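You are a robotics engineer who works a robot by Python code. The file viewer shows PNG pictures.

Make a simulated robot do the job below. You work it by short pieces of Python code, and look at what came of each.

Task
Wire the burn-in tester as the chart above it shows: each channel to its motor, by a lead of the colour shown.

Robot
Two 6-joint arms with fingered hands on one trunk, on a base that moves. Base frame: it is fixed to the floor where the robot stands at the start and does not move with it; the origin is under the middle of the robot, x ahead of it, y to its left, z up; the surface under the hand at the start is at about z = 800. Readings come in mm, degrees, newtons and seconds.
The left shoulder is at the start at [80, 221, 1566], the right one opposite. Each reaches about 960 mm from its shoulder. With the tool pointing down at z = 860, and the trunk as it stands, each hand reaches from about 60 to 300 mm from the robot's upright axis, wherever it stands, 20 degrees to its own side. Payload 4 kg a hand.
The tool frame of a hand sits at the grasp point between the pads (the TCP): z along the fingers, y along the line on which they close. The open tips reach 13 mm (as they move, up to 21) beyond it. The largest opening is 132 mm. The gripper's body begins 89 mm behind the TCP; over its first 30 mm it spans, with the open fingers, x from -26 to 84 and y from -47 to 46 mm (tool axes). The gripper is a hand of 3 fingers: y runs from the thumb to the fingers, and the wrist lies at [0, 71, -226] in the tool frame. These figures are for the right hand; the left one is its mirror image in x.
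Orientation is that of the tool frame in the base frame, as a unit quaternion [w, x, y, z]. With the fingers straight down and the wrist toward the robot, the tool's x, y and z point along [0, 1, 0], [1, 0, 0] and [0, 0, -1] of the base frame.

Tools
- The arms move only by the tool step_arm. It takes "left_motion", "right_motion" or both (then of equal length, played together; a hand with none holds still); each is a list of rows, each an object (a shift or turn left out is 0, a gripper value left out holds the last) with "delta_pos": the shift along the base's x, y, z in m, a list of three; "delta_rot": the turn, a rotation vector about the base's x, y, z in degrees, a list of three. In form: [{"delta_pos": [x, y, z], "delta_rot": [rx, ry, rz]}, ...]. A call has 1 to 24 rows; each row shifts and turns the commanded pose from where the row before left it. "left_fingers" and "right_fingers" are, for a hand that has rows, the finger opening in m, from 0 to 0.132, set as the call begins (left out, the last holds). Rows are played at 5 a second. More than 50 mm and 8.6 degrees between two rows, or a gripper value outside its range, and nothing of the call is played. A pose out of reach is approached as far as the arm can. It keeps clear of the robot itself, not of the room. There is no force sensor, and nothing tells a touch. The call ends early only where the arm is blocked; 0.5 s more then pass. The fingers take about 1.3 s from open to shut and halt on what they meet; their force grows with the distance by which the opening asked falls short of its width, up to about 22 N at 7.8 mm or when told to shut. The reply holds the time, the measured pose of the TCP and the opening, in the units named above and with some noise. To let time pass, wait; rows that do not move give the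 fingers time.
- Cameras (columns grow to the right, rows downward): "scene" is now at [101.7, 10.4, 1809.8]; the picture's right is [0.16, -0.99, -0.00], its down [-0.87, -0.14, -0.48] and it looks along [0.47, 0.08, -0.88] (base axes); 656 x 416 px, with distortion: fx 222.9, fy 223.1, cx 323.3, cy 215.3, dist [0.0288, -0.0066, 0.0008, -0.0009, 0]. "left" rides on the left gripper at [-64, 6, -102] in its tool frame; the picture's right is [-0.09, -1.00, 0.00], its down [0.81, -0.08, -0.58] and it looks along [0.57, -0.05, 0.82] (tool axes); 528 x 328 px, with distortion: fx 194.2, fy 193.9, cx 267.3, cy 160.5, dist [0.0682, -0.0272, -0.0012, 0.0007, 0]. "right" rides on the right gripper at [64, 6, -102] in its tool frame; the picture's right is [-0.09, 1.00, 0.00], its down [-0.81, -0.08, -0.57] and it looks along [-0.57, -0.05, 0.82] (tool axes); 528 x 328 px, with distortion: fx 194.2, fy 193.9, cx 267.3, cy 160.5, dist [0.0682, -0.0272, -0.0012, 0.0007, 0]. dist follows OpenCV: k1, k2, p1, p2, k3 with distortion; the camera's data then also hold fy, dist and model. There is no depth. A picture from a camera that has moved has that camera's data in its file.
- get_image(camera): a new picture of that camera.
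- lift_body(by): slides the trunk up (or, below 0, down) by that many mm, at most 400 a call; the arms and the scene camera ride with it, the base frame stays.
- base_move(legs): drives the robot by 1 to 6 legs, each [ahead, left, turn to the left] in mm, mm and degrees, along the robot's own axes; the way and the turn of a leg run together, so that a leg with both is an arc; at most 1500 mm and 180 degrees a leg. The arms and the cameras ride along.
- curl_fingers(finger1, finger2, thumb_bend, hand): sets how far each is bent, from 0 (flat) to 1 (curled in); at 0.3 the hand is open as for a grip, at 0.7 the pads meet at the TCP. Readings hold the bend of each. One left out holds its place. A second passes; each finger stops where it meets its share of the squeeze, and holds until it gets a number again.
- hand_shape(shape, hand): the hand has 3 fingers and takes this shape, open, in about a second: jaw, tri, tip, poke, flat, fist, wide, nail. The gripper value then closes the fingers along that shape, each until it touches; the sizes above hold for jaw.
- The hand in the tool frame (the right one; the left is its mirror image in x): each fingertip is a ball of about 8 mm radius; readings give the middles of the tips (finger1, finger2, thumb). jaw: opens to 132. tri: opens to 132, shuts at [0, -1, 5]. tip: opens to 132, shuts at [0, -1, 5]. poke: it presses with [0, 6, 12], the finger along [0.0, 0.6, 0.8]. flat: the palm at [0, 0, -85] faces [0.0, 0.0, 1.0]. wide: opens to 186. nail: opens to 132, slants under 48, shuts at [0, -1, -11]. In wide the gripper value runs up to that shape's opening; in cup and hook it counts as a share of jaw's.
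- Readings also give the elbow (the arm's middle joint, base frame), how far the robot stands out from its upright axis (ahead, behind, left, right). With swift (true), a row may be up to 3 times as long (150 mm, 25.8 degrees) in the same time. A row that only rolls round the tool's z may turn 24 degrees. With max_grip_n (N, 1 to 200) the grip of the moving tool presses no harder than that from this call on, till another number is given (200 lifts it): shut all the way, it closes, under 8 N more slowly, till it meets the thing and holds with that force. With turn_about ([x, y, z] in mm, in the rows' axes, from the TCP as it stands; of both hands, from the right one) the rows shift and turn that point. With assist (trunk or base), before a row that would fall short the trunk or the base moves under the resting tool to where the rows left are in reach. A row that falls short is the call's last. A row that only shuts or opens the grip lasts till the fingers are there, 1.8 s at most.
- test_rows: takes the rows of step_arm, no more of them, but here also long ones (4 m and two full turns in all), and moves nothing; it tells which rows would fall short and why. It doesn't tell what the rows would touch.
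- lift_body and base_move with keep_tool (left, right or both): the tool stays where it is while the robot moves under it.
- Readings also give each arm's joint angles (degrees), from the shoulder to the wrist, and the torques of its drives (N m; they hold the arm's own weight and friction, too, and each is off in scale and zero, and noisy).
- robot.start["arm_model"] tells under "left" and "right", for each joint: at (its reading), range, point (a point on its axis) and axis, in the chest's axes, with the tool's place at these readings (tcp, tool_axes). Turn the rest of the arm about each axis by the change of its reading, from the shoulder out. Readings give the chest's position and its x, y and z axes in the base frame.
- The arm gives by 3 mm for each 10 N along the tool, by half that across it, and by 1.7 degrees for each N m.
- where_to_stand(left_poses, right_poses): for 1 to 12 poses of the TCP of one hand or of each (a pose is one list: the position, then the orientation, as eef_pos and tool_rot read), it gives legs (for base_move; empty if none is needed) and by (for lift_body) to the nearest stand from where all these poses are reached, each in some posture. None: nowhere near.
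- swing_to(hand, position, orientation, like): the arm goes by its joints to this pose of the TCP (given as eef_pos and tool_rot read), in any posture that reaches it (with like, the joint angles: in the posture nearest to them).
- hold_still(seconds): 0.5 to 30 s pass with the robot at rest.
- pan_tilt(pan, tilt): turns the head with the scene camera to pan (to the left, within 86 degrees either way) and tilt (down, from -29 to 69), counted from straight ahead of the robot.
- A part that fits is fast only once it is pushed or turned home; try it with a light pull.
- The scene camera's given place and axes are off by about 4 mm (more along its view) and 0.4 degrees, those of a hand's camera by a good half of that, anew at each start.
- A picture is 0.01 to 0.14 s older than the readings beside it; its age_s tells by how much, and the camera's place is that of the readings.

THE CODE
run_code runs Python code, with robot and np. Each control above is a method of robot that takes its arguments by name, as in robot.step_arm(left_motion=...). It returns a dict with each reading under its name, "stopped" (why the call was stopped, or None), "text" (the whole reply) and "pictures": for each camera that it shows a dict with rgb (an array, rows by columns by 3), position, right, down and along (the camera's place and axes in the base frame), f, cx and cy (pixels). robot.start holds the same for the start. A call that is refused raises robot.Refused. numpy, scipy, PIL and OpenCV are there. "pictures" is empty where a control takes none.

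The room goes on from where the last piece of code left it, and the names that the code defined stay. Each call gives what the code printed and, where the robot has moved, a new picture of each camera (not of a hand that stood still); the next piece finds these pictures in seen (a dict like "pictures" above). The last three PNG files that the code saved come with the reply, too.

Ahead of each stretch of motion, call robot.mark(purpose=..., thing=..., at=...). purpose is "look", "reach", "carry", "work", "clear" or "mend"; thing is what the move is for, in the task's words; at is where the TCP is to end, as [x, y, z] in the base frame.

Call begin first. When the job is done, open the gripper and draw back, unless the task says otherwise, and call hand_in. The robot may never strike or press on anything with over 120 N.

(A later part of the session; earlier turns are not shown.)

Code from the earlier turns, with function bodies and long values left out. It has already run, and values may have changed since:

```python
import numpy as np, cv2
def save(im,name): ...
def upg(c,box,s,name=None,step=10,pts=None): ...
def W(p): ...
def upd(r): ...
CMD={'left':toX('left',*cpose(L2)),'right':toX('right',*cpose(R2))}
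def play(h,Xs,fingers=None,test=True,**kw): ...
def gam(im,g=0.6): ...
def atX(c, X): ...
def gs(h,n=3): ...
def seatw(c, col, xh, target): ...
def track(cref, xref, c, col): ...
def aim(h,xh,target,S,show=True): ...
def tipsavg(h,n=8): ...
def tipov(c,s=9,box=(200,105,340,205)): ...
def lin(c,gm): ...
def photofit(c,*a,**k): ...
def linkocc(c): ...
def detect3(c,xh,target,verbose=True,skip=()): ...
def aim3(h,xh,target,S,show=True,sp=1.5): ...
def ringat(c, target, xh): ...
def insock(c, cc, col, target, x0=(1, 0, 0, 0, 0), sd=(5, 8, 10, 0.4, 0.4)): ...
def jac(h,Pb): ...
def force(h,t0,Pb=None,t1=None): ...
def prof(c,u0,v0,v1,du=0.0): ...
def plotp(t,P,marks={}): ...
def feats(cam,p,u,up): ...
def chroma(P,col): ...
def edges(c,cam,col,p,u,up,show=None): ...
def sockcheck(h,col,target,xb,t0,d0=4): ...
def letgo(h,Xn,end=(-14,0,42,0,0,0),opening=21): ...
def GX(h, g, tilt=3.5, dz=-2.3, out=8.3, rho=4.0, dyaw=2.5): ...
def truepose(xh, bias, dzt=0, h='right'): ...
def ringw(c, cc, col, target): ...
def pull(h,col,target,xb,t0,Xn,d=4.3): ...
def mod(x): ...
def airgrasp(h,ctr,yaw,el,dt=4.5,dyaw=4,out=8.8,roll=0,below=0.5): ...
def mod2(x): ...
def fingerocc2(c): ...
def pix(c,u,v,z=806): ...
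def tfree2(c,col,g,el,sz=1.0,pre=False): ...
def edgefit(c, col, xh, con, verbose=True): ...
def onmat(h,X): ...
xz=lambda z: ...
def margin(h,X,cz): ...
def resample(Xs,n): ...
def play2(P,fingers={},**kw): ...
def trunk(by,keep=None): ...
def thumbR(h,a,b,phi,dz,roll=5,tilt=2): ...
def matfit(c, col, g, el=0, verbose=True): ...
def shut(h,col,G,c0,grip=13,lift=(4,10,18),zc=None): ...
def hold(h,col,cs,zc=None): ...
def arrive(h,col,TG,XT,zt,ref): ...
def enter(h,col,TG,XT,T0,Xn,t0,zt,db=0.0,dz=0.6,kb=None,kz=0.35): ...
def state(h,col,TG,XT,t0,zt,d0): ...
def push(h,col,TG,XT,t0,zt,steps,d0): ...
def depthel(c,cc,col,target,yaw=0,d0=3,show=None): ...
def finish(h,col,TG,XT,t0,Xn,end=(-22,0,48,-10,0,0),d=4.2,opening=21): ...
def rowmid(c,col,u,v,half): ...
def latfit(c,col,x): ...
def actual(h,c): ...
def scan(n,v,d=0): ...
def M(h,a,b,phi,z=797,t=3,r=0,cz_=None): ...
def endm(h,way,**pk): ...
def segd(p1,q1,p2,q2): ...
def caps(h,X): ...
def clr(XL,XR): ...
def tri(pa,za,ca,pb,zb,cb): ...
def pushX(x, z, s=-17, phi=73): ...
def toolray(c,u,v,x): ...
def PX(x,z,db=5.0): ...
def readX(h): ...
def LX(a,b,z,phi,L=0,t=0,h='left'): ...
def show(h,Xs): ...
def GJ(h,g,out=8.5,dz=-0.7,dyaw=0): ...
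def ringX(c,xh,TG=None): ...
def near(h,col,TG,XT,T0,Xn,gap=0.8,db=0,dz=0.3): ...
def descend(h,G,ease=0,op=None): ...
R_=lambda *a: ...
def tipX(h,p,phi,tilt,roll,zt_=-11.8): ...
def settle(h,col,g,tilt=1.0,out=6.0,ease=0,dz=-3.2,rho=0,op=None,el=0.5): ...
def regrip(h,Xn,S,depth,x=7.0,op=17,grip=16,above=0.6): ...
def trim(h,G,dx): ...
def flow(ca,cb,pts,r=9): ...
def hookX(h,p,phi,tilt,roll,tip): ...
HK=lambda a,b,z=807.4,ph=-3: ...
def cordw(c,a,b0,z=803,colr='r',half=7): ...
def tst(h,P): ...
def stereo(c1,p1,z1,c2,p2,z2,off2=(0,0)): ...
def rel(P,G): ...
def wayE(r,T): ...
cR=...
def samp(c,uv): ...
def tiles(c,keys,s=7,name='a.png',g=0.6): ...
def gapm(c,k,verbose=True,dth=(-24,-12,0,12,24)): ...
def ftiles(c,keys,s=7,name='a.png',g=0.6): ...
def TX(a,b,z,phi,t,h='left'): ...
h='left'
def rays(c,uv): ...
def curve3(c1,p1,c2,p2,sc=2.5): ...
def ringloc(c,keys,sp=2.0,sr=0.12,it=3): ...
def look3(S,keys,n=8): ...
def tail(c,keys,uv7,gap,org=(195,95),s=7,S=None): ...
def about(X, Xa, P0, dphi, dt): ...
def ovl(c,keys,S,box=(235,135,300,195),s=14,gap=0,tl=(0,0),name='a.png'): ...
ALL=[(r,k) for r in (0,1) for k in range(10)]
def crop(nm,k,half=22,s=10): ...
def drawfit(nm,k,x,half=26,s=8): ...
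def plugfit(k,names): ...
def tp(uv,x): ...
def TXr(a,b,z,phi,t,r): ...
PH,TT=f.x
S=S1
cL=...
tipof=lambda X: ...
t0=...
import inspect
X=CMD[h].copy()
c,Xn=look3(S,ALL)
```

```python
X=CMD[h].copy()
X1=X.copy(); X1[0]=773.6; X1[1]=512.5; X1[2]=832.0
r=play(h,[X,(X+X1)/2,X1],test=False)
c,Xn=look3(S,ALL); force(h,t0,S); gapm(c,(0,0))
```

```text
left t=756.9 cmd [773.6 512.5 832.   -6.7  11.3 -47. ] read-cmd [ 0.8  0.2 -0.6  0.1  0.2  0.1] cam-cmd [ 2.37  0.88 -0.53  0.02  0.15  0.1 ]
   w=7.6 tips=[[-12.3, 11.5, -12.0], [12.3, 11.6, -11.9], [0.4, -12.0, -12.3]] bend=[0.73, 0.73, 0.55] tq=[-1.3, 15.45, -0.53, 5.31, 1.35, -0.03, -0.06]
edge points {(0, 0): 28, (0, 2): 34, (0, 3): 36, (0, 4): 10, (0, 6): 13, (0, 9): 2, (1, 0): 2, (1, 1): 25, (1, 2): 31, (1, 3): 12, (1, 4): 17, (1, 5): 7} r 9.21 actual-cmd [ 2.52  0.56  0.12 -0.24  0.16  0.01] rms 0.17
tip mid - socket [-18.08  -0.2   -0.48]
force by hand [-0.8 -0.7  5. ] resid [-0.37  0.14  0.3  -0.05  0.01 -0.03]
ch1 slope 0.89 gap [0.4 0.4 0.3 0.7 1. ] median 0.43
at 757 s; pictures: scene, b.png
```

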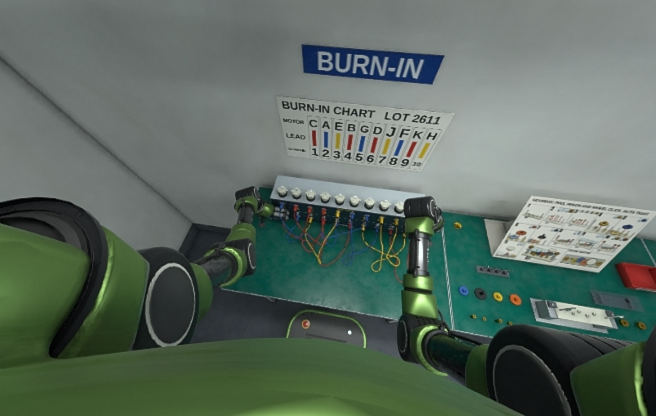

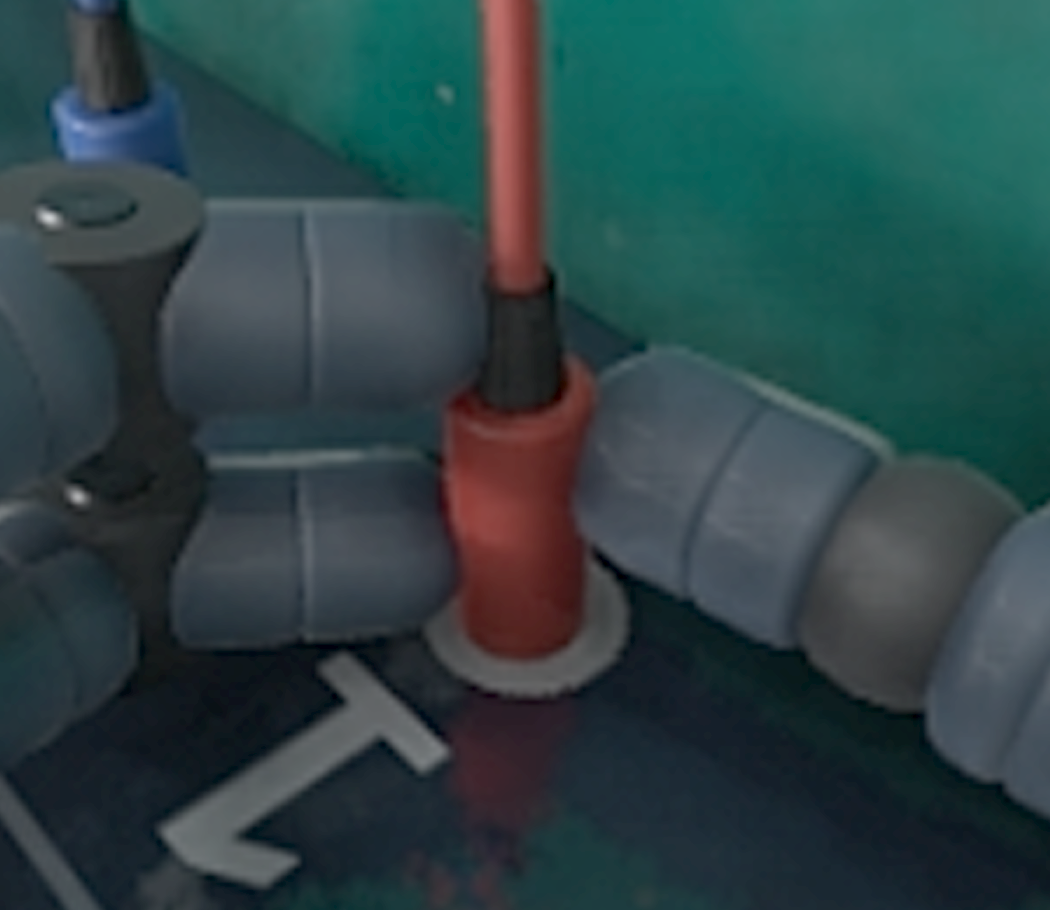

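```python
X=CMD[h].copy()
r=play(h,[X,X+[-1.5,0,-0.3,0,0,0]],test=False)
c,Xn=look3(S,ALL); force(h,t0,S); gapm(c,(0,0))
```

```text
left t=757.3 cmd [772.1 512.5 831.7  -6.7  11.3 -47. ] read-cmd [ 2.  -0.3  0.3  0.1 -0.  -0. ] cam-cmd [ 3.48  0.99  0.03 -0.02  0.18  0.07]
   w=7.6 tips=[[-12.3, 11.5, -12.0], [12.3, 11.6, -11.9], [0.4, -12.0, -12.3]] bend=[0.73, 0.73, 0.55] tq=[-0.8, 12.31, -0.08, 4.02, 0.7, -0.38, -0.31]
edge points {(0, 0): 28, (0, 2): 30, (0, 3): 30, (0, 4): 6, (0, 6): 14, (1, 0): 3, (1, 1): 25, (1, 2): 29, (1, 3): 10, (1, 4): 14, (1, 5): 9, (1, 6): 7} r 9.25 actual-cmd [ 3.62  0.65  0.69 -0.25  0.16 -0.  ] rms 0.11
tip mid - socket [-18.48  -0.12  -0.22]
force by hand [-3.2  0.1  2.4] resid [-0.35  0.69  0.08 -0.06 -0.04  0.02]
ch1 slope 0.89 gap [0.4 0.6 0.5 0.4 0.5] median 0.50
at 757 s; pictures: scene, b.png
```

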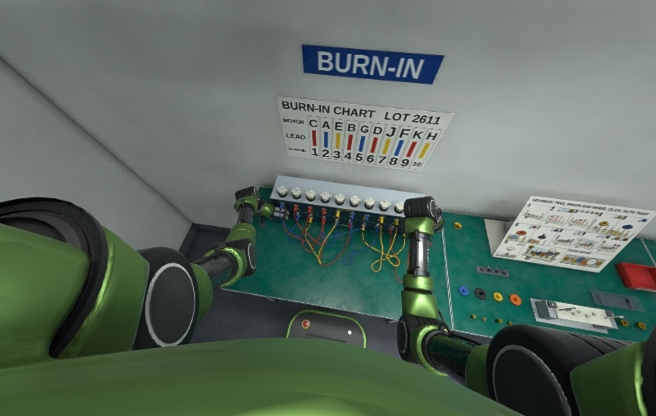

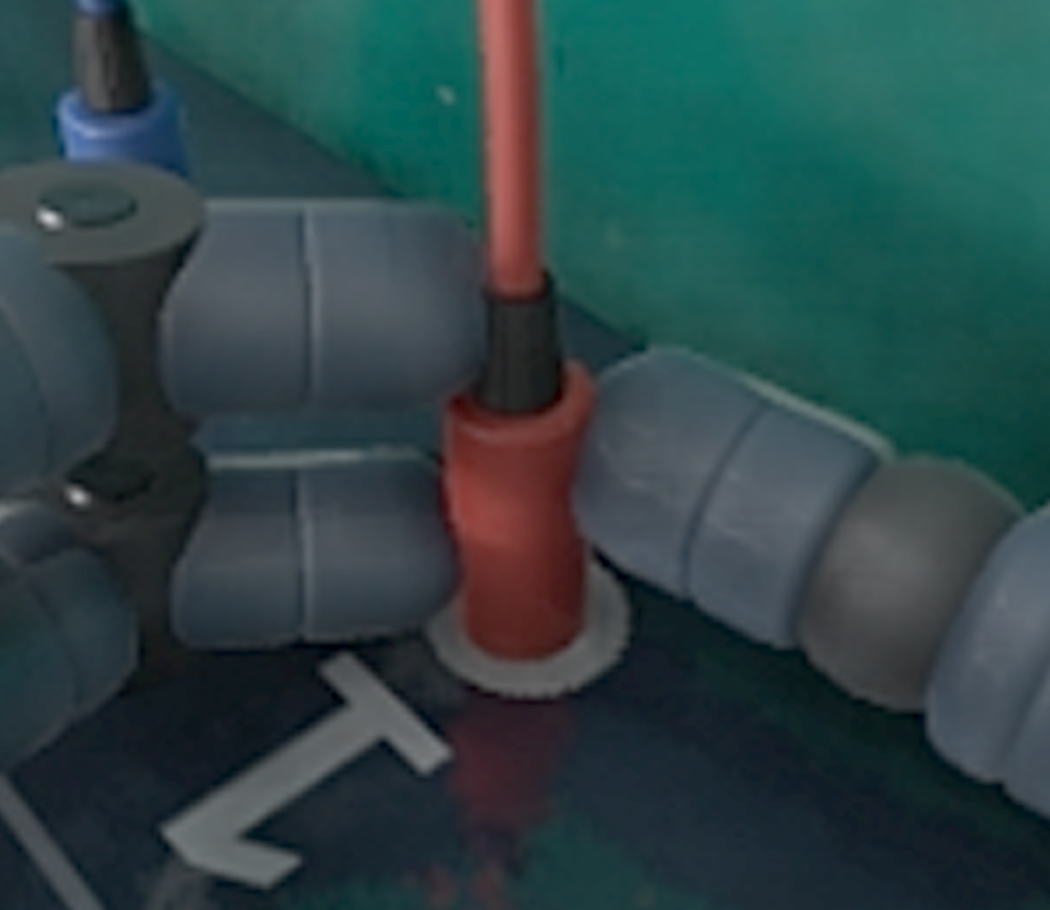

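```python
robot.mark(purpose='clear',thing='red plug in channel 1',at=W(TXr(764,565,845,PH,TT,-47)[:3]).round().tolist())
X=CMD[h].copy()
r=play(h,[X,X+[2.8,0,0.3,0,0,0]],test=False)
upd(robot.step_arm(left_motion=[{'delta_pos':[0,0,0]}],left_fingers=0.028,max_grip_n=200))
c,Xn=look3(S,ALL); gapm(c,(0,0))
for k in [(0,2),(0,3),(1,1),(1,2),(1,3),(1,4)]:
    try: gapm(c,k)
    except Exception as e: print(k,e)
print(CMD[h], TXr(769,534,843,PH,TT,-47),TXr(764,565,845,PH,TT,-47),TXr(745,595,870,PH,10,-44))
```

```text
left t=758.7 cmd [774.9 512.5 832.   -6.7  11.3 -47. ] read-cmd [-1.  -0.9  0.4 -0.1  0.2  0.1] cam-cmd [0.49 0.58 0.14 0.13 0.08 0.15]
   w=29.1 tips=[[-11.7, 22.5, -10.0], [11.5, 22.7, -11.4], [-0.3, -24.2, -11.8]] bend=[0.66, 0.67, 0.48] tq=[-0.87, 14.45, 0.35, 4.14, 0.63, 0.06, 0.0]
edge points {(0, 0): 35, (0, 2): 35, (0, 3): 32, (0, 4): 9, (0, 6): 14, (0, 9): 9, (1, 0): 4, (1, 1): 14, (1, 2): 29, (1, 3): 9, (1, 4): 17, (1, 5): 7} r 9.16 actual-cmd [ 0.81 -0.27  0.08 -0.34  0.22  0.02] rms 0.16
tip mid - socket [-18.48  -1.04  -0.53]
ch1 slope 0.89 gap [0.8 0.7 0.6 0.7 1.2] median 0.73
ch3 slope 2.08 gap [1.7 1.4 1.3 1.2 1.3] median 1.32
ch4 slope 2.72 gap [1.1 1.1 1.2 1.  1.1] median 1.11
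B slope 1.37 gap [0.6 1.  2.8 3.1 5.2] median 2.84
C slope 2.02 gap [0.4 0.5 0.3 0.4 0.4] median 0.36
D slope 2.68 gap [1.1 1.3 1.1 0.9 0.9] median 1.09
E slope 3.34 gap [0.9 1.1 1.  0.7 0.8] median 0.92
[774.9  512.5  832.    -6.74  11.27 -47.  ] [770.16 525.51 836.08  -6.74  11.27 -47.  ] [765.16 556.51 838.08  -6.74  11.27 -47.  ] [745.96 586.87 862.62  -6.74  10.   -44.  ]
at 759 s; pictures: scene, left, b.png
```

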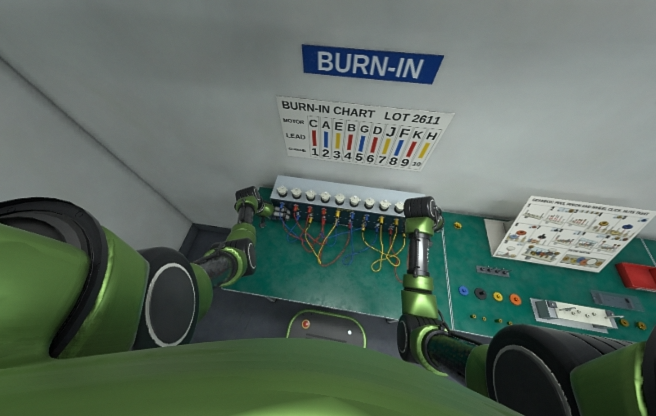

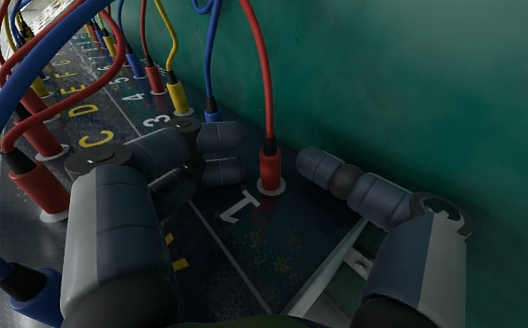

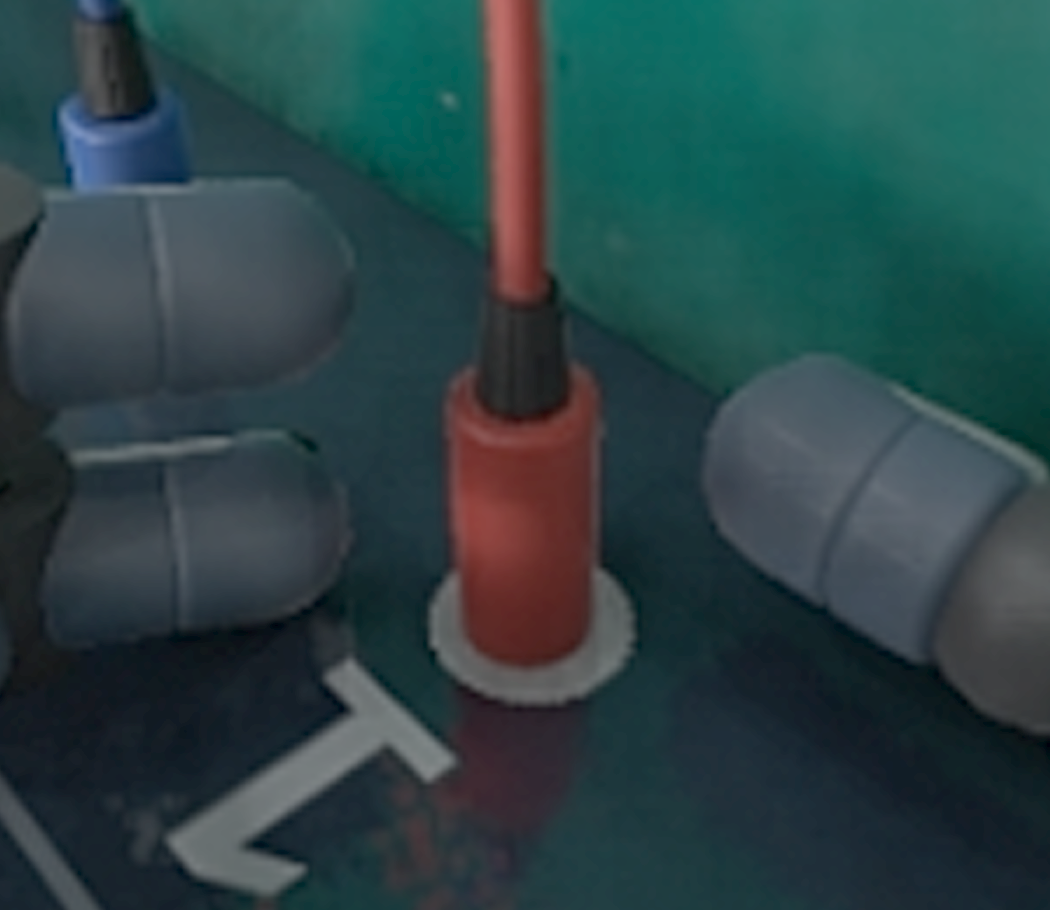

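```python
X=CMD[h].copy()
P=[X,TXr(769,534,843,PH,TT,-47),TXr(766.5,549,844.5,PH,TT,-47),TXr(764,565,845,PH,TT,-47),TXr(756,582,855,PH,10.6,-46),TXr(745,595,870,PH,10,-44)]
r=play(h,P)
c=gs(h,10); Xn,cc=ringloc(c,ALL)
for k in ALL:
    try: gapm(c,k)
    except Exception as e: print(k,'-')
save(gam(upg(c,(0,0,528,328),2.5,step=0),0.7),'a.png')
```

```text
left t=760.3 cmd [746.  586.9 862.6  -6.7  10.  -44. ] read-cmd [-0.4 -0.7 -1.1  0.1  0.4 -0.2] cam-cmd [-0.35  0.45 -1.5  -0.05  0.48 -0.07]
   w=29.2 tips=[[-11.7, 22.5, -10.0], [11.5, 22.7, -11.4], [-0.3, -24.2, -11.8]] bend=[0.66, 0.67, 0.48] tq=[-0.93, 14.69, -0.22, 4.76, 0.61, 0.3, -0.1]
edge points {(0, 0): 28, (0, 2): 20, (0, 3): 34, (0, 4): 2, (0, 6): 12, (0, 9): 2, (1, 1): 1, (1, 2): 9, (1, 3): 9, (1, 4): 11, (1, 5): 6} r 9.22 actual-cmd [ 1.02 -0.05 -0.1  -0.19  0.42 -0.16] rms 0.23
ch1 slope 1.32 gap [-1.7 -1.7 -1.6 -1.7 -1.6] median -1.67
ch2 slope 1.76 gap [ 6.9  8.1  8.8 12.5 12.8] median 8.77
ch3 slope 2.24 gap [1.8 1.8 2.  2.  1.9] median 1.89
ch4 slope 2.72 gap [1.6 1.5 1.3 1.3 1.1] median 1.32
ch5 slope 3.22 gap [ 0.3 -0.2 -0.   0.1 -0.2] median -0.05
ch6 slope 3.71 gap [-0.5 -1.1 -1.1 -1.1  0.1] median -1.08
ch7 slope 4.21 gap [2.1 2.  2.  2.3 1.8] median 2.03
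ch8 slope 4.71 gap [2.  2.  1.8 1.4 1. ] median 1.75
ch9 slope 5.21 gap [0.9 1.  1.  1.2 1.2] median 1.04
ch10 slope 5.71 gap [2.7 2.7 2.8 2.8 1. ] median 2.75
A slope 1.09 gap [ 4.2  7.8  8.6  7.1 10.5] median 7.78
B slope 1.60 gap [ 0.6 -0.2  0.1  3.3  4.5] median 0.62
C slope 2.11 gap [-2.  -1.2 -1.1 -1.  -1.2] median -1.19
D slope 2.62 gap [ 1.   1.5  2.9 -0.5  2.6] median 1.54
E slope 3.13 gap [ 1.2  1.1  2.9  0.2 -0.1] median 1.08
F slope 3.64 gap [ 3.   3.   1.2  0.7 -0.3] median 1.20
G slope 4.15 gap [0.6 0.2 0.2 0.7 0.7] median 0.63
H slope 4.65 gap [ 2.8  0.7 -0.9  1.7  2.1] median 1.66
J slope 5.16 gap [2.7 0.8 0.7 1.6 1.4] median 1.39
K slope 5.67 gap [ 0.5  0.4 -0.4  2.2  3. ] median 0.54
at 760 s; pictures: scene, left, a.png
```

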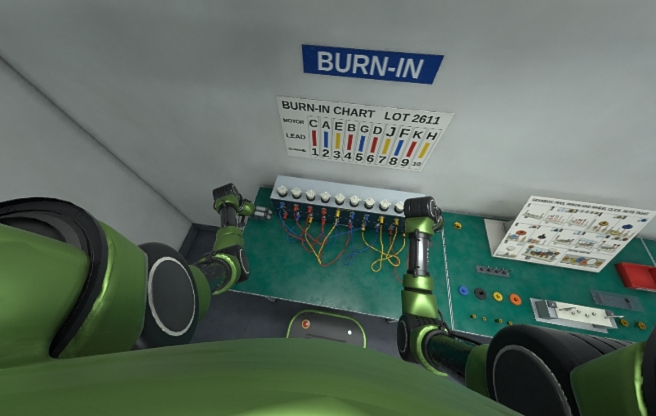

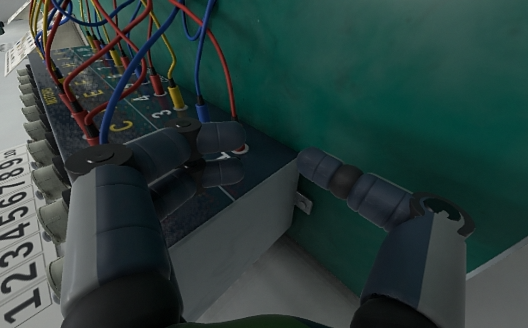

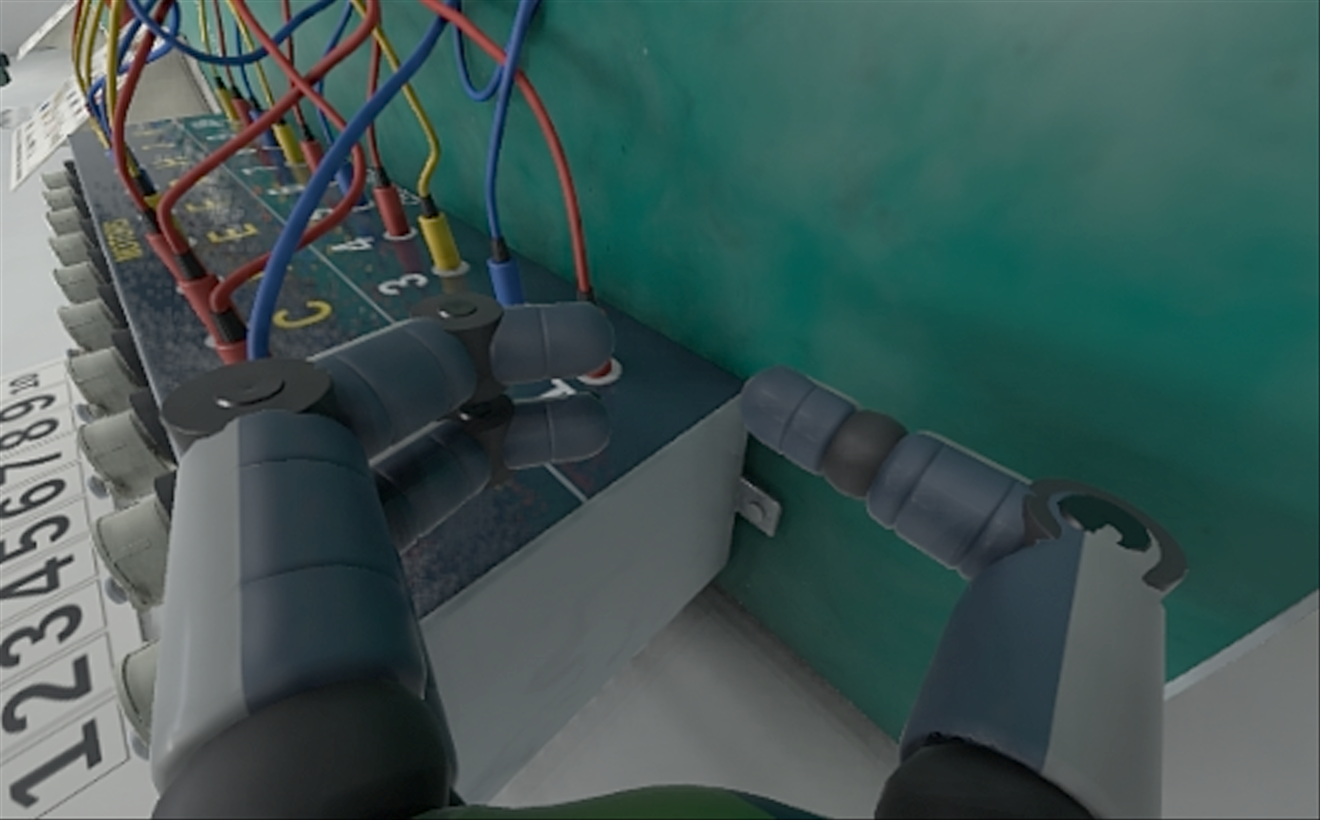

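```python
robot.mark(purpose='clear',thing='burn-in tester',at=W(np.array([660,610,1010.])).round().tolist())
X=CMD[h].copy()
Pm=np.array([735,596,945,-5,10,-10.])
P=[X+(Pm-X)*t for t in np.linspace(0,1,6)]
r=play(h,P)
c=gs(h,12); Xn,cc=ringloc(c,ALL)
for k in [(1,0),(1,1),(1,2),(1,3),(1,4),(0,0),(0,1),(0,2),(0,3)]:
    try: gapm(c,k)
    except Exception as e: print(k,'-')
save(gam(upg(c,(0,0,528,328),2.5,step=0),0.7),'a.png')
save(gam(upg(c,(300,60,528,220),5.5,step=0),0.7),'b.png')
```

```text
left t=762.1 cmd [735. 596. 945.  -5.  10. -10.] read-cmd [-0.8  0.6 -0.6  0.   0.2 -0.3] cam-cmd [ 0.06  0.23  0.65  0.13  0.31 -0.23]
   w=29.2 tips=[[-11.7, 22.5, -10.0], [11.5, 22.7, -11.4], [-0.3, -24.2, -11.8]] bend=[0.66, 0.67, 0.48] tq=[-0.58, 9.29, -0.34, 5.58, 0.17, 0.32, -0.15]
edge points {(0, 0): 10, (0, 1): 18, (0, 2): 28, (0, 3): 30, (0, 4): 3, (0, 5): 16, (1, 2): 13, (1, 3): 24} r 9.03 actual-cmd [ 1.6   0.63 -0.91 -0.47  0.51 -0.64] rms 0.18
A slope 0.98 gap [ 0.  -1.8 -1.1 -0.   1. ] median -0.00
B slope 1.32 gap [3.4 6.4 2.5 6.1 4.7] median 4.75
C slope 1.72 gap [5.8 2.3 4.3 3.5 2. ] median 3.46
D slope 2.14 gap [0.9 1.1 1.  0.8 1. ] median 0.98
E slope 2.56 gap [0.2 0.4 0.4 0.4 0.4] median 0.39
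ch1 slope 1.56 gap [-0.3 -0.3 -0.6  6.7  6.7] median -0.26
ch2 slope 1.80 gap [ 2.7  2.8  0.2 -0.1 -0. ] median 0.22
ch3 slope 2.11 gap [1.6 1.7 1.7 1.8 1.8] median 1.71
ch4 slope 2.46 gap [1.5 1.3 1.4 1.5 1.3] median 1.40
at 762 s; pictures: scene, left, a.png, b.png
```

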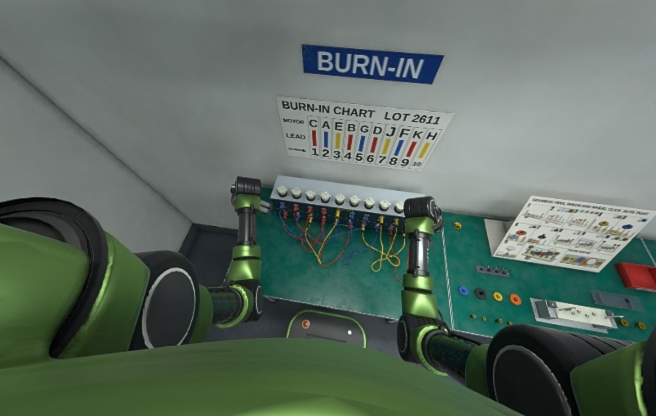

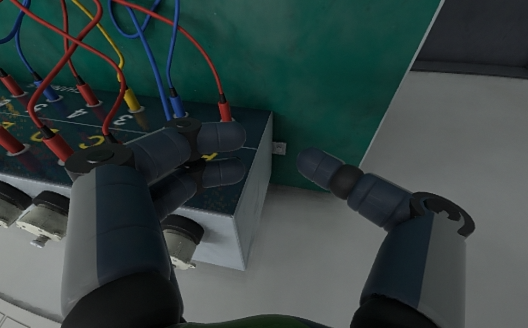

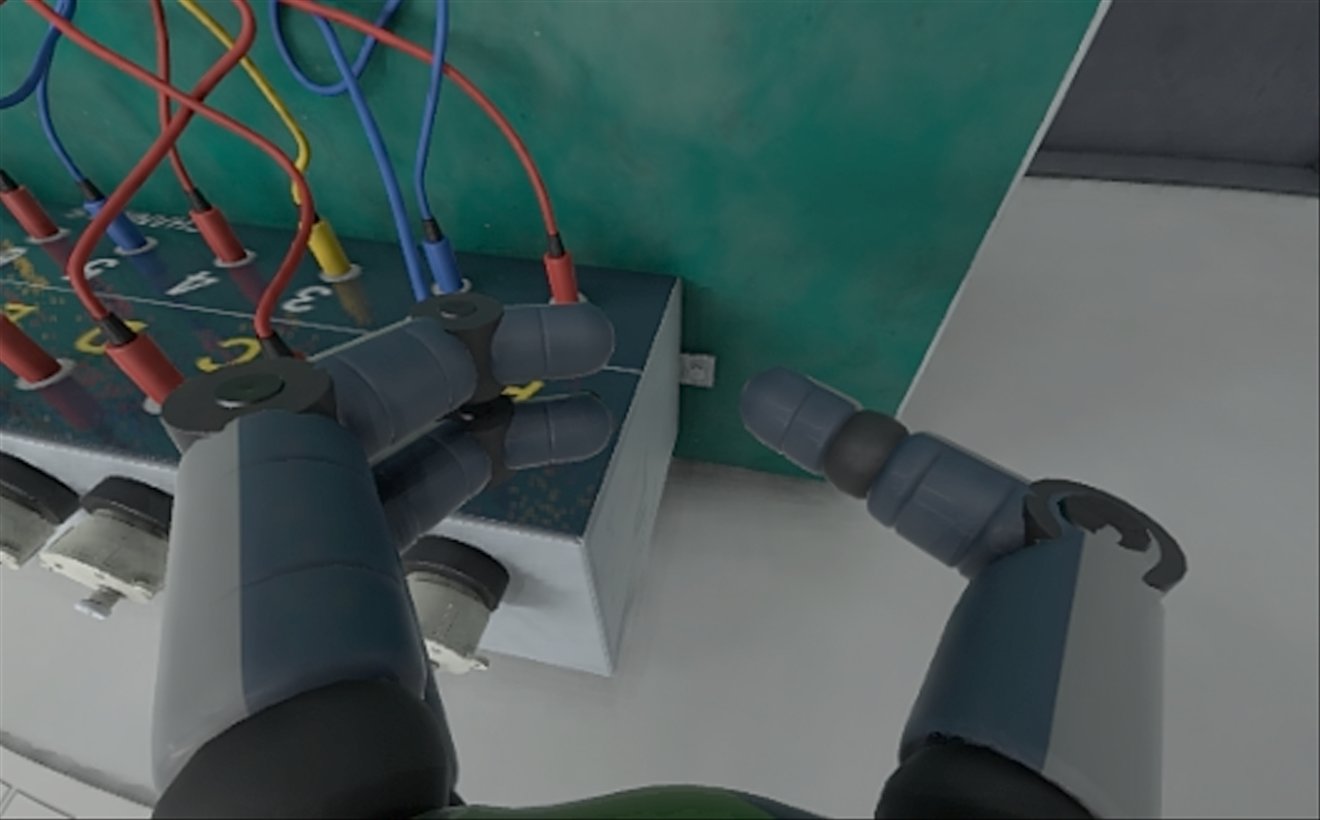

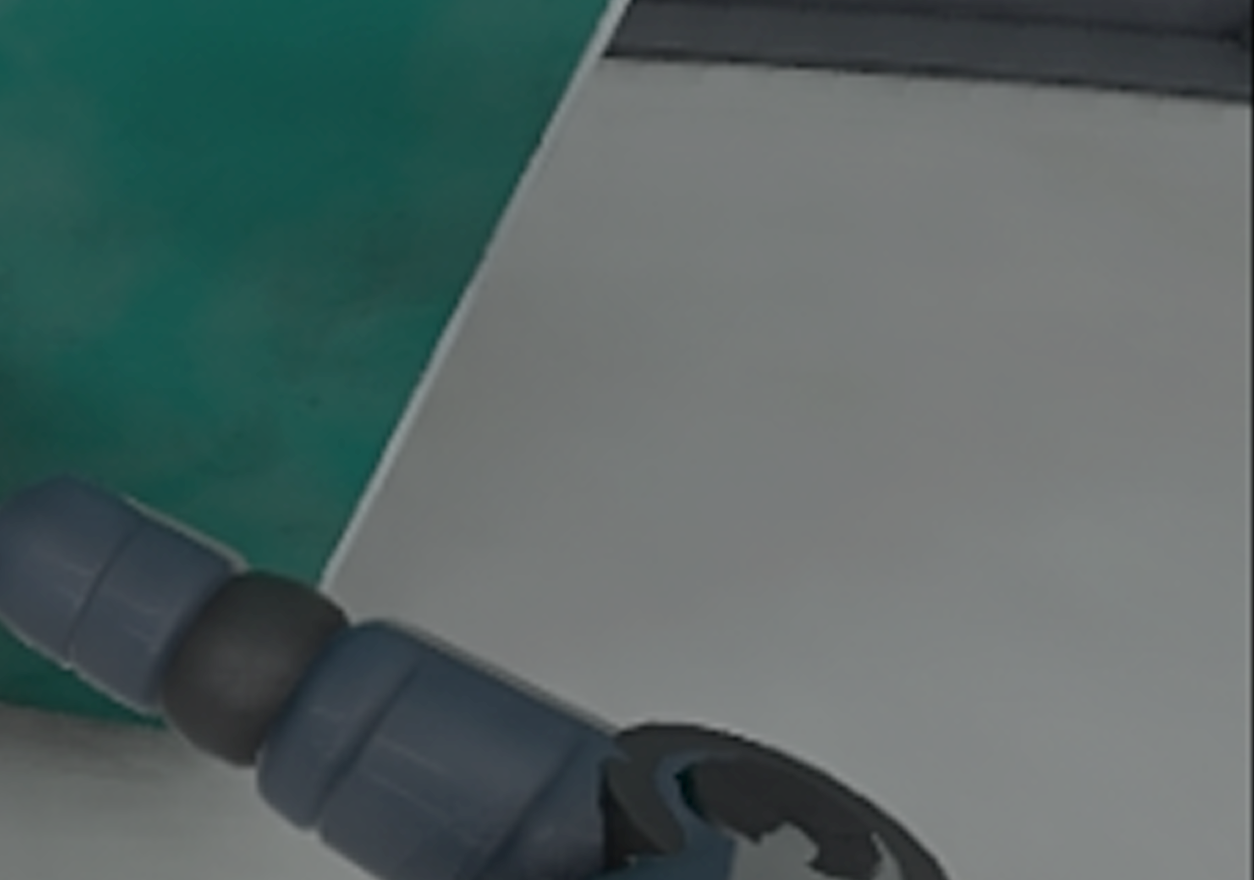

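```python
print(CMD)
XL=CMD['left'].copy(); XR=CMD['right'].copy()
FL=np.array([695,505,1025,-5,10,0.]); FR=np.array([670,-20,1030,5,10,0.])
def bez(p0,p1,p2,n): return [(1-t)**2*p0+2*t*(1-t)*p1+t*t*p2 for t in np.linspace(0,1,n)]
PL=bez(XL,np.array([715,590,1020,-5,10,-4.]),FL,7); PR=bez(XR,np.array([720,-38,1025,5.5,9,0.]),FR,7)
print(tst('left',PL)); print(tst('right',PR))
```

```text
{'left': array([735., 596., 945.,  -5.,  10., -10.]), 'right': array([728.65, -38.81, 970.04,   5.8 ,   7.69,  -0.04])}
every row is in reach
every row is in reach
at 762 s; pictures: scene
```

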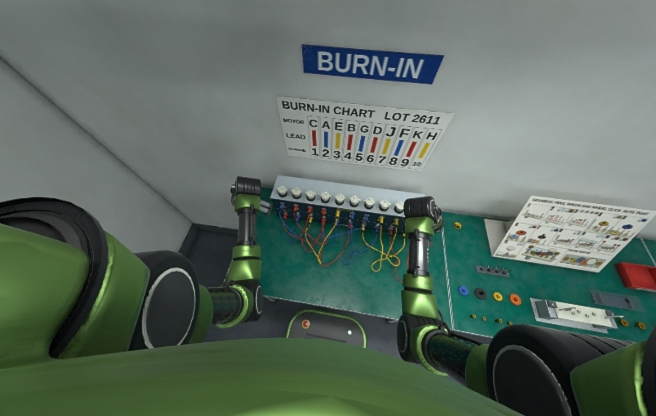

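```python
FL=np.array([700,515,1020,-5,10,0.]); FR=np.array([690,-25,1025,5,10,0.])
PL=bez(XL,np.array([722,590,1005,-5,10,-4.]),FL,7); PR=bez(XR,np.array([722,-38,1010,5.5,9,0.]),FR,7)
robot.mark(purpose='clear',thing='burn-in tester',at=W(FL[:3]).round().tolist())
play2({'left':PL,'right':PR},{'left':100,'right':100})
cL=gs('left',12); Xn,cc=ringloc(cL,ALL)
for k in [(1,0),(1,1),(1,2),(1,3),(1,4),(0,0),(0,1),(0,2),(0,3),(0,4)]:
    try: gapm(cL,k)
    except Exception as e: print(k,'-')
cR=gs('right',12); Xn,cc=ringloc(cR,ALL)
for k in [(1,9),(1,8),(1,7),(1,6),(1,5),(0,9),(0,8),(0,7),(0,6),(0,5)]:
    try: gapm(cR,k)
    except Exception as e: print(k,'-')
save(gam(upg(cL,(0,0,528,328),2.5,step=0),0.7),'a.png')
save(gam(upg(cR,(0,0,528,328),2.5,step=0),0.7),'b.png')
```

```text
Traceback (most recent call last):
  File "code507", line 4, in <module>
    play2({'left':PL,'right':PR},{'left':100,'right':100})
    ~~~~~^^^^^^^^^^^^^^^^^^^^^^^^^^^^^^^^^^^^^^^^^^^^^^^^^
  File "code156", line 4, in play2
    n=max(len(v) for v in P.values())-1; P={k:resample(v,n) for k,v in P.items()}
                                              ~~~~~~~~^^^^^
  File "code156", line 2, in resample
    t=np.linspace(0,len(Xs)-1,n+1); return np.array([np.interp(t,np.arange(len(Xs)),Xs[:,k]) for k in range(6)]).T
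                                                                                    ~~^^^^^
TypeError: list indices must be integers or slices, not tuple
at 762 s; pictures: none, as the robot has not moved
```

```python
play2({'left':np.array(PL),'right':np.array(PR)},{'left':100,'right':100})
cL=gs('left',12); Xn,cc=ringloc(cL,ALL)
for k in [(1,0),(1,1),(1,2),(1,3),(1,4),(0,0),(0,1),(0,2),(0,3),(0,4)]:
    try: gapm(cL,k)
    except Exception as e: print(k,'-')
cR=gs('right',12); Xn,cc=ringloc(cR,ALL)
for k in [(1,9),(1,8),(1,7),(1,6),(1,5),(0,9),(0,8),(0,7),(0,6),(0,5)]:
    try: gapm(cR,k)
    except Exception as e: print(k,'-')
save(gam(upg(cL,(0,0,528,328),2.5,step=0),0.7),'a.png')
save(gam(upg(cR,(0,0,528,328),2.5,step=0),0.7),'b.png')
```

```text
left t=764.0 cmd [ 700.  515. 1020.   -5.   10.    0.] read-cmd [-1.2 -1.2 -0.2  0.1 -0.1 -0.1] cam-cmd [ 0.19 -0.14  1.62  0.16  0.04 -0.08]
   w=99.9 tips=[[-11.5, 57.5, 5.4], [12.1, 58.3, 4.3], [-0.2, -58.5, 4.1]] bend=[0.4, 0.4, 0.4] tq=[-1.03, 7.66, 0.62, 5.59, 0.0, 0.32, -0.15]
edge points {(0, 0): 26, (0, 1): 14, (0, 2): 31, (0, 4): 12, (0, 5): 27, (0, 6): 9, (0, 7): 3, (1, 0): 32, (1, 1): 34, (1, 5): 30} r 9.14 actual-cmd [ 1.52 -0.22 -0.25 -0.19  0.15 -0.15] rms 0.19
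A slope 1.02 gap [1.1 1.1 1.2 1.3 1.3] median 1.18
B slope 1.06 gap [2.2 2.4 2.7 2.7 2.8] median 2.72
C slope 1.22 gap [1.  2.  3.  3.4 3.7] median 3.03
D slope 1.45 gap [ 0.9  2.  -1.4  1.6  1.6] median 1.59
E slope 1.72 gap [ 5.4  6.  13.   7.1  8. ] median 7.06
ch1 slope 1.57 gap [ 5.9  7.   8.7 13.4  0. ] median 7.05
ch2 slope 1.60 gap [1.6 1.5 1.5 1.4 1.3] median 1.53
ch3 slope 1.70 gap [2.  1.9 1.7 1.6 1.6] median 1.73
ch4 slope 1.87 gap [ 0.8 -0.9  1.3  2.7 -1.3] median 0.79
ch5 slope 2.09 gap [1.4 1.2 1.2 1.3 1.4] median 1.31
right t=764.0 cmd [ 690.  -25. 1025.    5.   10.    0.] read-cmd [ 1.3 -1.6 -0.  -0.2 -0.3 -0.1] cam-cmd [ 1.48 -1.27 -0.19 -0.18 -0.47 -0.08]
   w=100.6 tips=[[12.1, 57.8, 6.5], [-12.3, 57.0, 5.6], [-0.4, -58.7, 3.2]] bend=[0.4, 0.4, 0.4] tq=[-0.89, 8.2, -0.76, 6.85, -0.4, 0.2, 0.02]
edge points {(0, 3): 9, (0, 5): 15, (0, 7): 9, (0, 8): 18, (0, 9): 13, (1, 4): 23, (1, 8): 25, (1, 9): 32} r 9.73 actual-cmd [-0.16 -0.37 -1.74 -0.04 -0.05  0.12] rms 0.22
K slope 0.99 gap [2.9 2.7 2.8 2.8 2.9] median 2.84
J slope 1.02 gap [2.5 2.5 2.3 2.1 1.9] median 2.34
H slope 1.16 gap [-1.1 -0.9 -0.8 -0.5 -0.8] median -0.83
G slope 1.37 gap [ 3.7  6.7  1.7  0.8 -1.3] median 1.67
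F slope 1.63 gap [6.4 6.  5.5 5.  5. ] median 5.53
ch10 slope 1.50 gap [2.7 2.6 2.5 2.5 2.2] median 2.47
ch9 slope 1.53 gap [4.4 4.2 2.  2.  2.2] median 2.15
ch8 slope 1.62 gap [2.4 2.3 2.3 2.4 2.5] median 2.39
ch7 slope 1.78 gap [-1.6 -1.2 -2.2 -2.3 -1.5] median -1.61
ch6 slope 1.98 gap [2.4 2.2 2.2 2.3 3.9] median 2.32
at 764 s; pictures: scene, right, left, a.png, b.png
```

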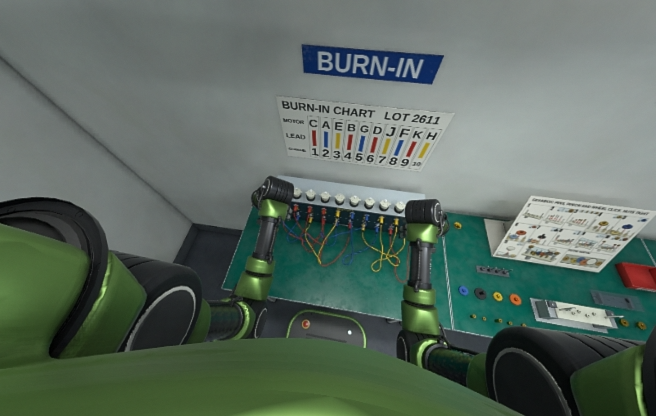

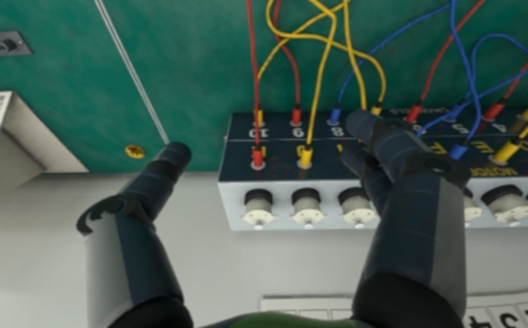

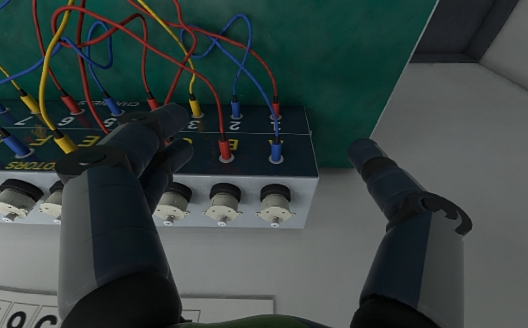

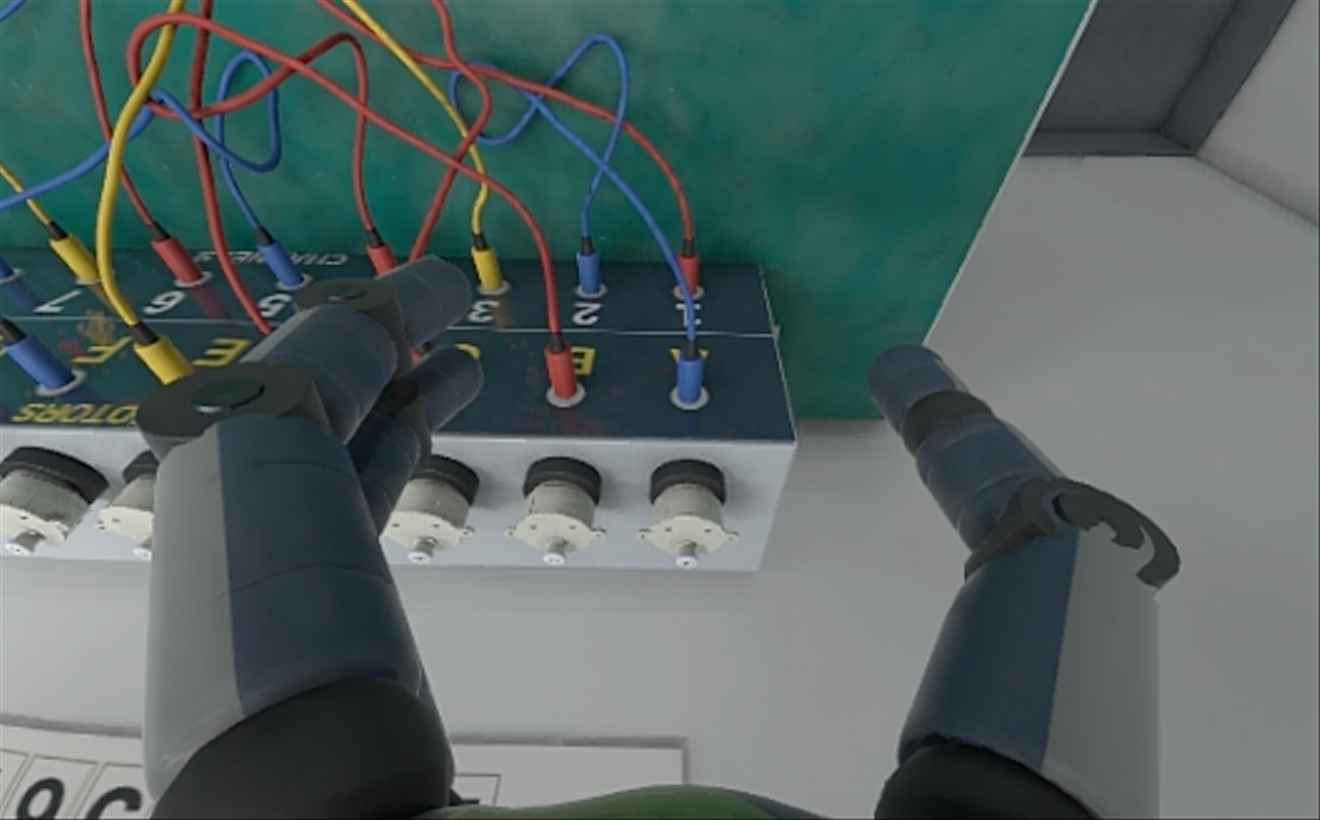

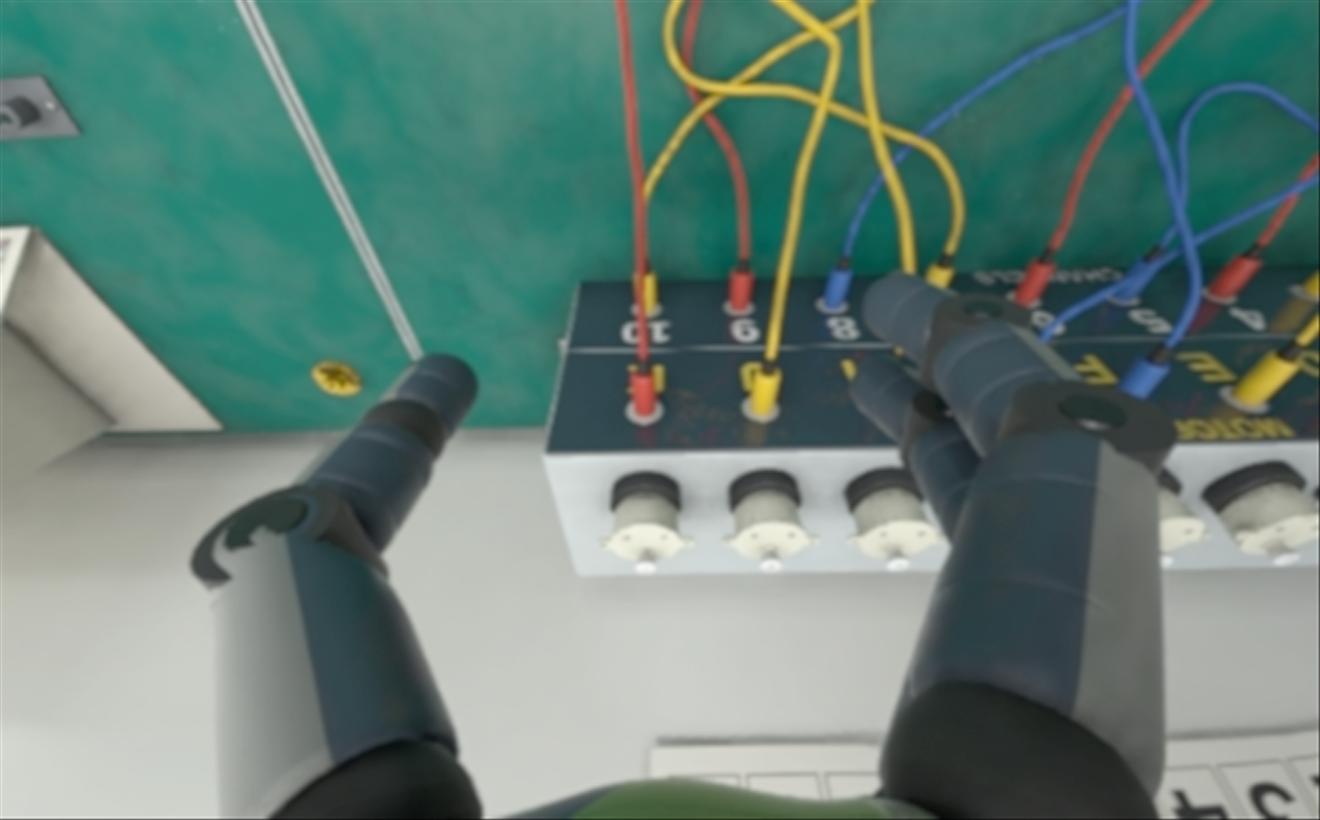

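```python
cL=gs('left',30); Xn,cc=ringloc(cL,ALL)
for k in [(1,0),(1,1),(0,1),(0,2),(0,4),(0,5),(1,5)]: gapm(cL,k)
save(gam(upg(cL,(205,125,295,175),14,step=0),0.7),'a.png')
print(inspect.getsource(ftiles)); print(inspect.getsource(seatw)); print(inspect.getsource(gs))
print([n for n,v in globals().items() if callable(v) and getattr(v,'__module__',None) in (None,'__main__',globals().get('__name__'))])
```

```text
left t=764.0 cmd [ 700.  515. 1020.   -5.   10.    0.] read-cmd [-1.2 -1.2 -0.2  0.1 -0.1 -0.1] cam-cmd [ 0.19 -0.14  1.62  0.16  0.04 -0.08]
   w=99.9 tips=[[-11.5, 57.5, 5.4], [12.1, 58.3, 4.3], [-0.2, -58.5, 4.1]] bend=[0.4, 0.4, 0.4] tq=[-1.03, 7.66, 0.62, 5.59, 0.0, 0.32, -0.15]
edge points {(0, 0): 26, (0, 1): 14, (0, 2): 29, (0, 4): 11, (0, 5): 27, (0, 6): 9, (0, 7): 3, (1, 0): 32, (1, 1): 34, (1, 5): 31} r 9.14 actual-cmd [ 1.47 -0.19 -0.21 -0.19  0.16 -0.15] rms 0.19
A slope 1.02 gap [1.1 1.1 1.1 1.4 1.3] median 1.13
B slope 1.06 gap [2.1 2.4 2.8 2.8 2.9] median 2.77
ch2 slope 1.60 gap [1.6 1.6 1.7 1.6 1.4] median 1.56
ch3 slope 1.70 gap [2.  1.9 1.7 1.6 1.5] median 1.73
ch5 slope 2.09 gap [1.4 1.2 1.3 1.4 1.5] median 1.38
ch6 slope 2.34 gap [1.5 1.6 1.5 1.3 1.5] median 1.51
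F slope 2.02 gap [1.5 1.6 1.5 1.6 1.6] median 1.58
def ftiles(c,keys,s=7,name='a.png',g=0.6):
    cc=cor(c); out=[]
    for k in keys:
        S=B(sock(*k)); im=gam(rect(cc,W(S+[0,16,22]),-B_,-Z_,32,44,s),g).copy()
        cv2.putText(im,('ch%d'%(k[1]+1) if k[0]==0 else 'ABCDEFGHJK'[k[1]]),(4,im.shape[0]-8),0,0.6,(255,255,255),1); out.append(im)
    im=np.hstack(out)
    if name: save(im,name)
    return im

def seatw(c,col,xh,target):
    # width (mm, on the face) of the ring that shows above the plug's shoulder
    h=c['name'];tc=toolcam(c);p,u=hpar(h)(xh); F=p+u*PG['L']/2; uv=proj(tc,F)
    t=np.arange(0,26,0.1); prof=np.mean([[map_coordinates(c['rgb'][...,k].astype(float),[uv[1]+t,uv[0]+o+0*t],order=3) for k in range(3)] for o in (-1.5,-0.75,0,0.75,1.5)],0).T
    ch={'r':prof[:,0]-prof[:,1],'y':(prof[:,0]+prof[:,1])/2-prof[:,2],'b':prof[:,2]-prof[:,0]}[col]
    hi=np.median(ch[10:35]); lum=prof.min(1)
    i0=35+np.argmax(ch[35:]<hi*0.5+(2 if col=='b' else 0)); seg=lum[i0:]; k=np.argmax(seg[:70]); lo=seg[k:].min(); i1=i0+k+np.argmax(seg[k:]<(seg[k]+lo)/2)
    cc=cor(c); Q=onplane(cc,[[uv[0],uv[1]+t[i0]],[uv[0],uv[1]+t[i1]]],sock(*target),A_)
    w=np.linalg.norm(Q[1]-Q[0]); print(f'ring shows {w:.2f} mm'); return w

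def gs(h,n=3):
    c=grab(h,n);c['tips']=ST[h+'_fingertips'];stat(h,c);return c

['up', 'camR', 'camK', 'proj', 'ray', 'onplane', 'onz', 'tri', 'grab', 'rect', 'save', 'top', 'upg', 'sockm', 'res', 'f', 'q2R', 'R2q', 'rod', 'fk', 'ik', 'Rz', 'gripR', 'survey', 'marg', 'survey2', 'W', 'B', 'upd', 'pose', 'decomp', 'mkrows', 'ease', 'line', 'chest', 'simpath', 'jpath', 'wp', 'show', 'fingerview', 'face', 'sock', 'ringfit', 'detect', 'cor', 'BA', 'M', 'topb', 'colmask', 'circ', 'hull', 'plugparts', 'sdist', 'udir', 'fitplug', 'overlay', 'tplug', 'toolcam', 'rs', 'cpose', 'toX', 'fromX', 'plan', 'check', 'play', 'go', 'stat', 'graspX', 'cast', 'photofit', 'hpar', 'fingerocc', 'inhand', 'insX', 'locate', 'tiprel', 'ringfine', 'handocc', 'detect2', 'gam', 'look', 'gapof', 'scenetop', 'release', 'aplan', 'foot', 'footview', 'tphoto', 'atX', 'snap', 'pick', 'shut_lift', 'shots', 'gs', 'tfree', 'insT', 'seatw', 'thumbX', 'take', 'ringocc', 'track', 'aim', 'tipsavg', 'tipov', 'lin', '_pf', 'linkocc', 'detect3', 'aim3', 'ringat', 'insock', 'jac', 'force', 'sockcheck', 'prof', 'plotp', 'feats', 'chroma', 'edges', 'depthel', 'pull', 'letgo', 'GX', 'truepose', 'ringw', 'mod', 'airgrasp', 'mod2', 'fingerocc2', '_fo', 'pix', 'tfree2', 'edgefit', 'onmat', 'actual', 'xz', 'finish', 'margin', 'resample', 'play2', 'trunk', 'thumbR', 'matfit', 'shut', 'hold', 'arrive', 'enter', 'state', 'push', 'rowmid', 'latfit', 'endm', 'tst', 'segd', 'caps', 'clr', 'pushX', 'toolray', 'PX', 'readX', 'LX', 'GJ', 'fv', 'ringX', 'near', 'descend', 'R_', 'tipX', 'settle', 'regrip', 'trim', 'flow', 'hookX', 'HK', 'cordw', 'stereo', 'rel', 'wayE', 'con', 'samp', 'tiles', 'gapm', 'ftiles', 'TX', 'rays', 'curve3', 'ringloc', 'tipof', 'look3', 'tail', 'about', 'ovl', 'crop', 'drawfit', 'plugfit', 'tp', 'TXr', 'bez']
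at 764 s; pictures: a.png
```

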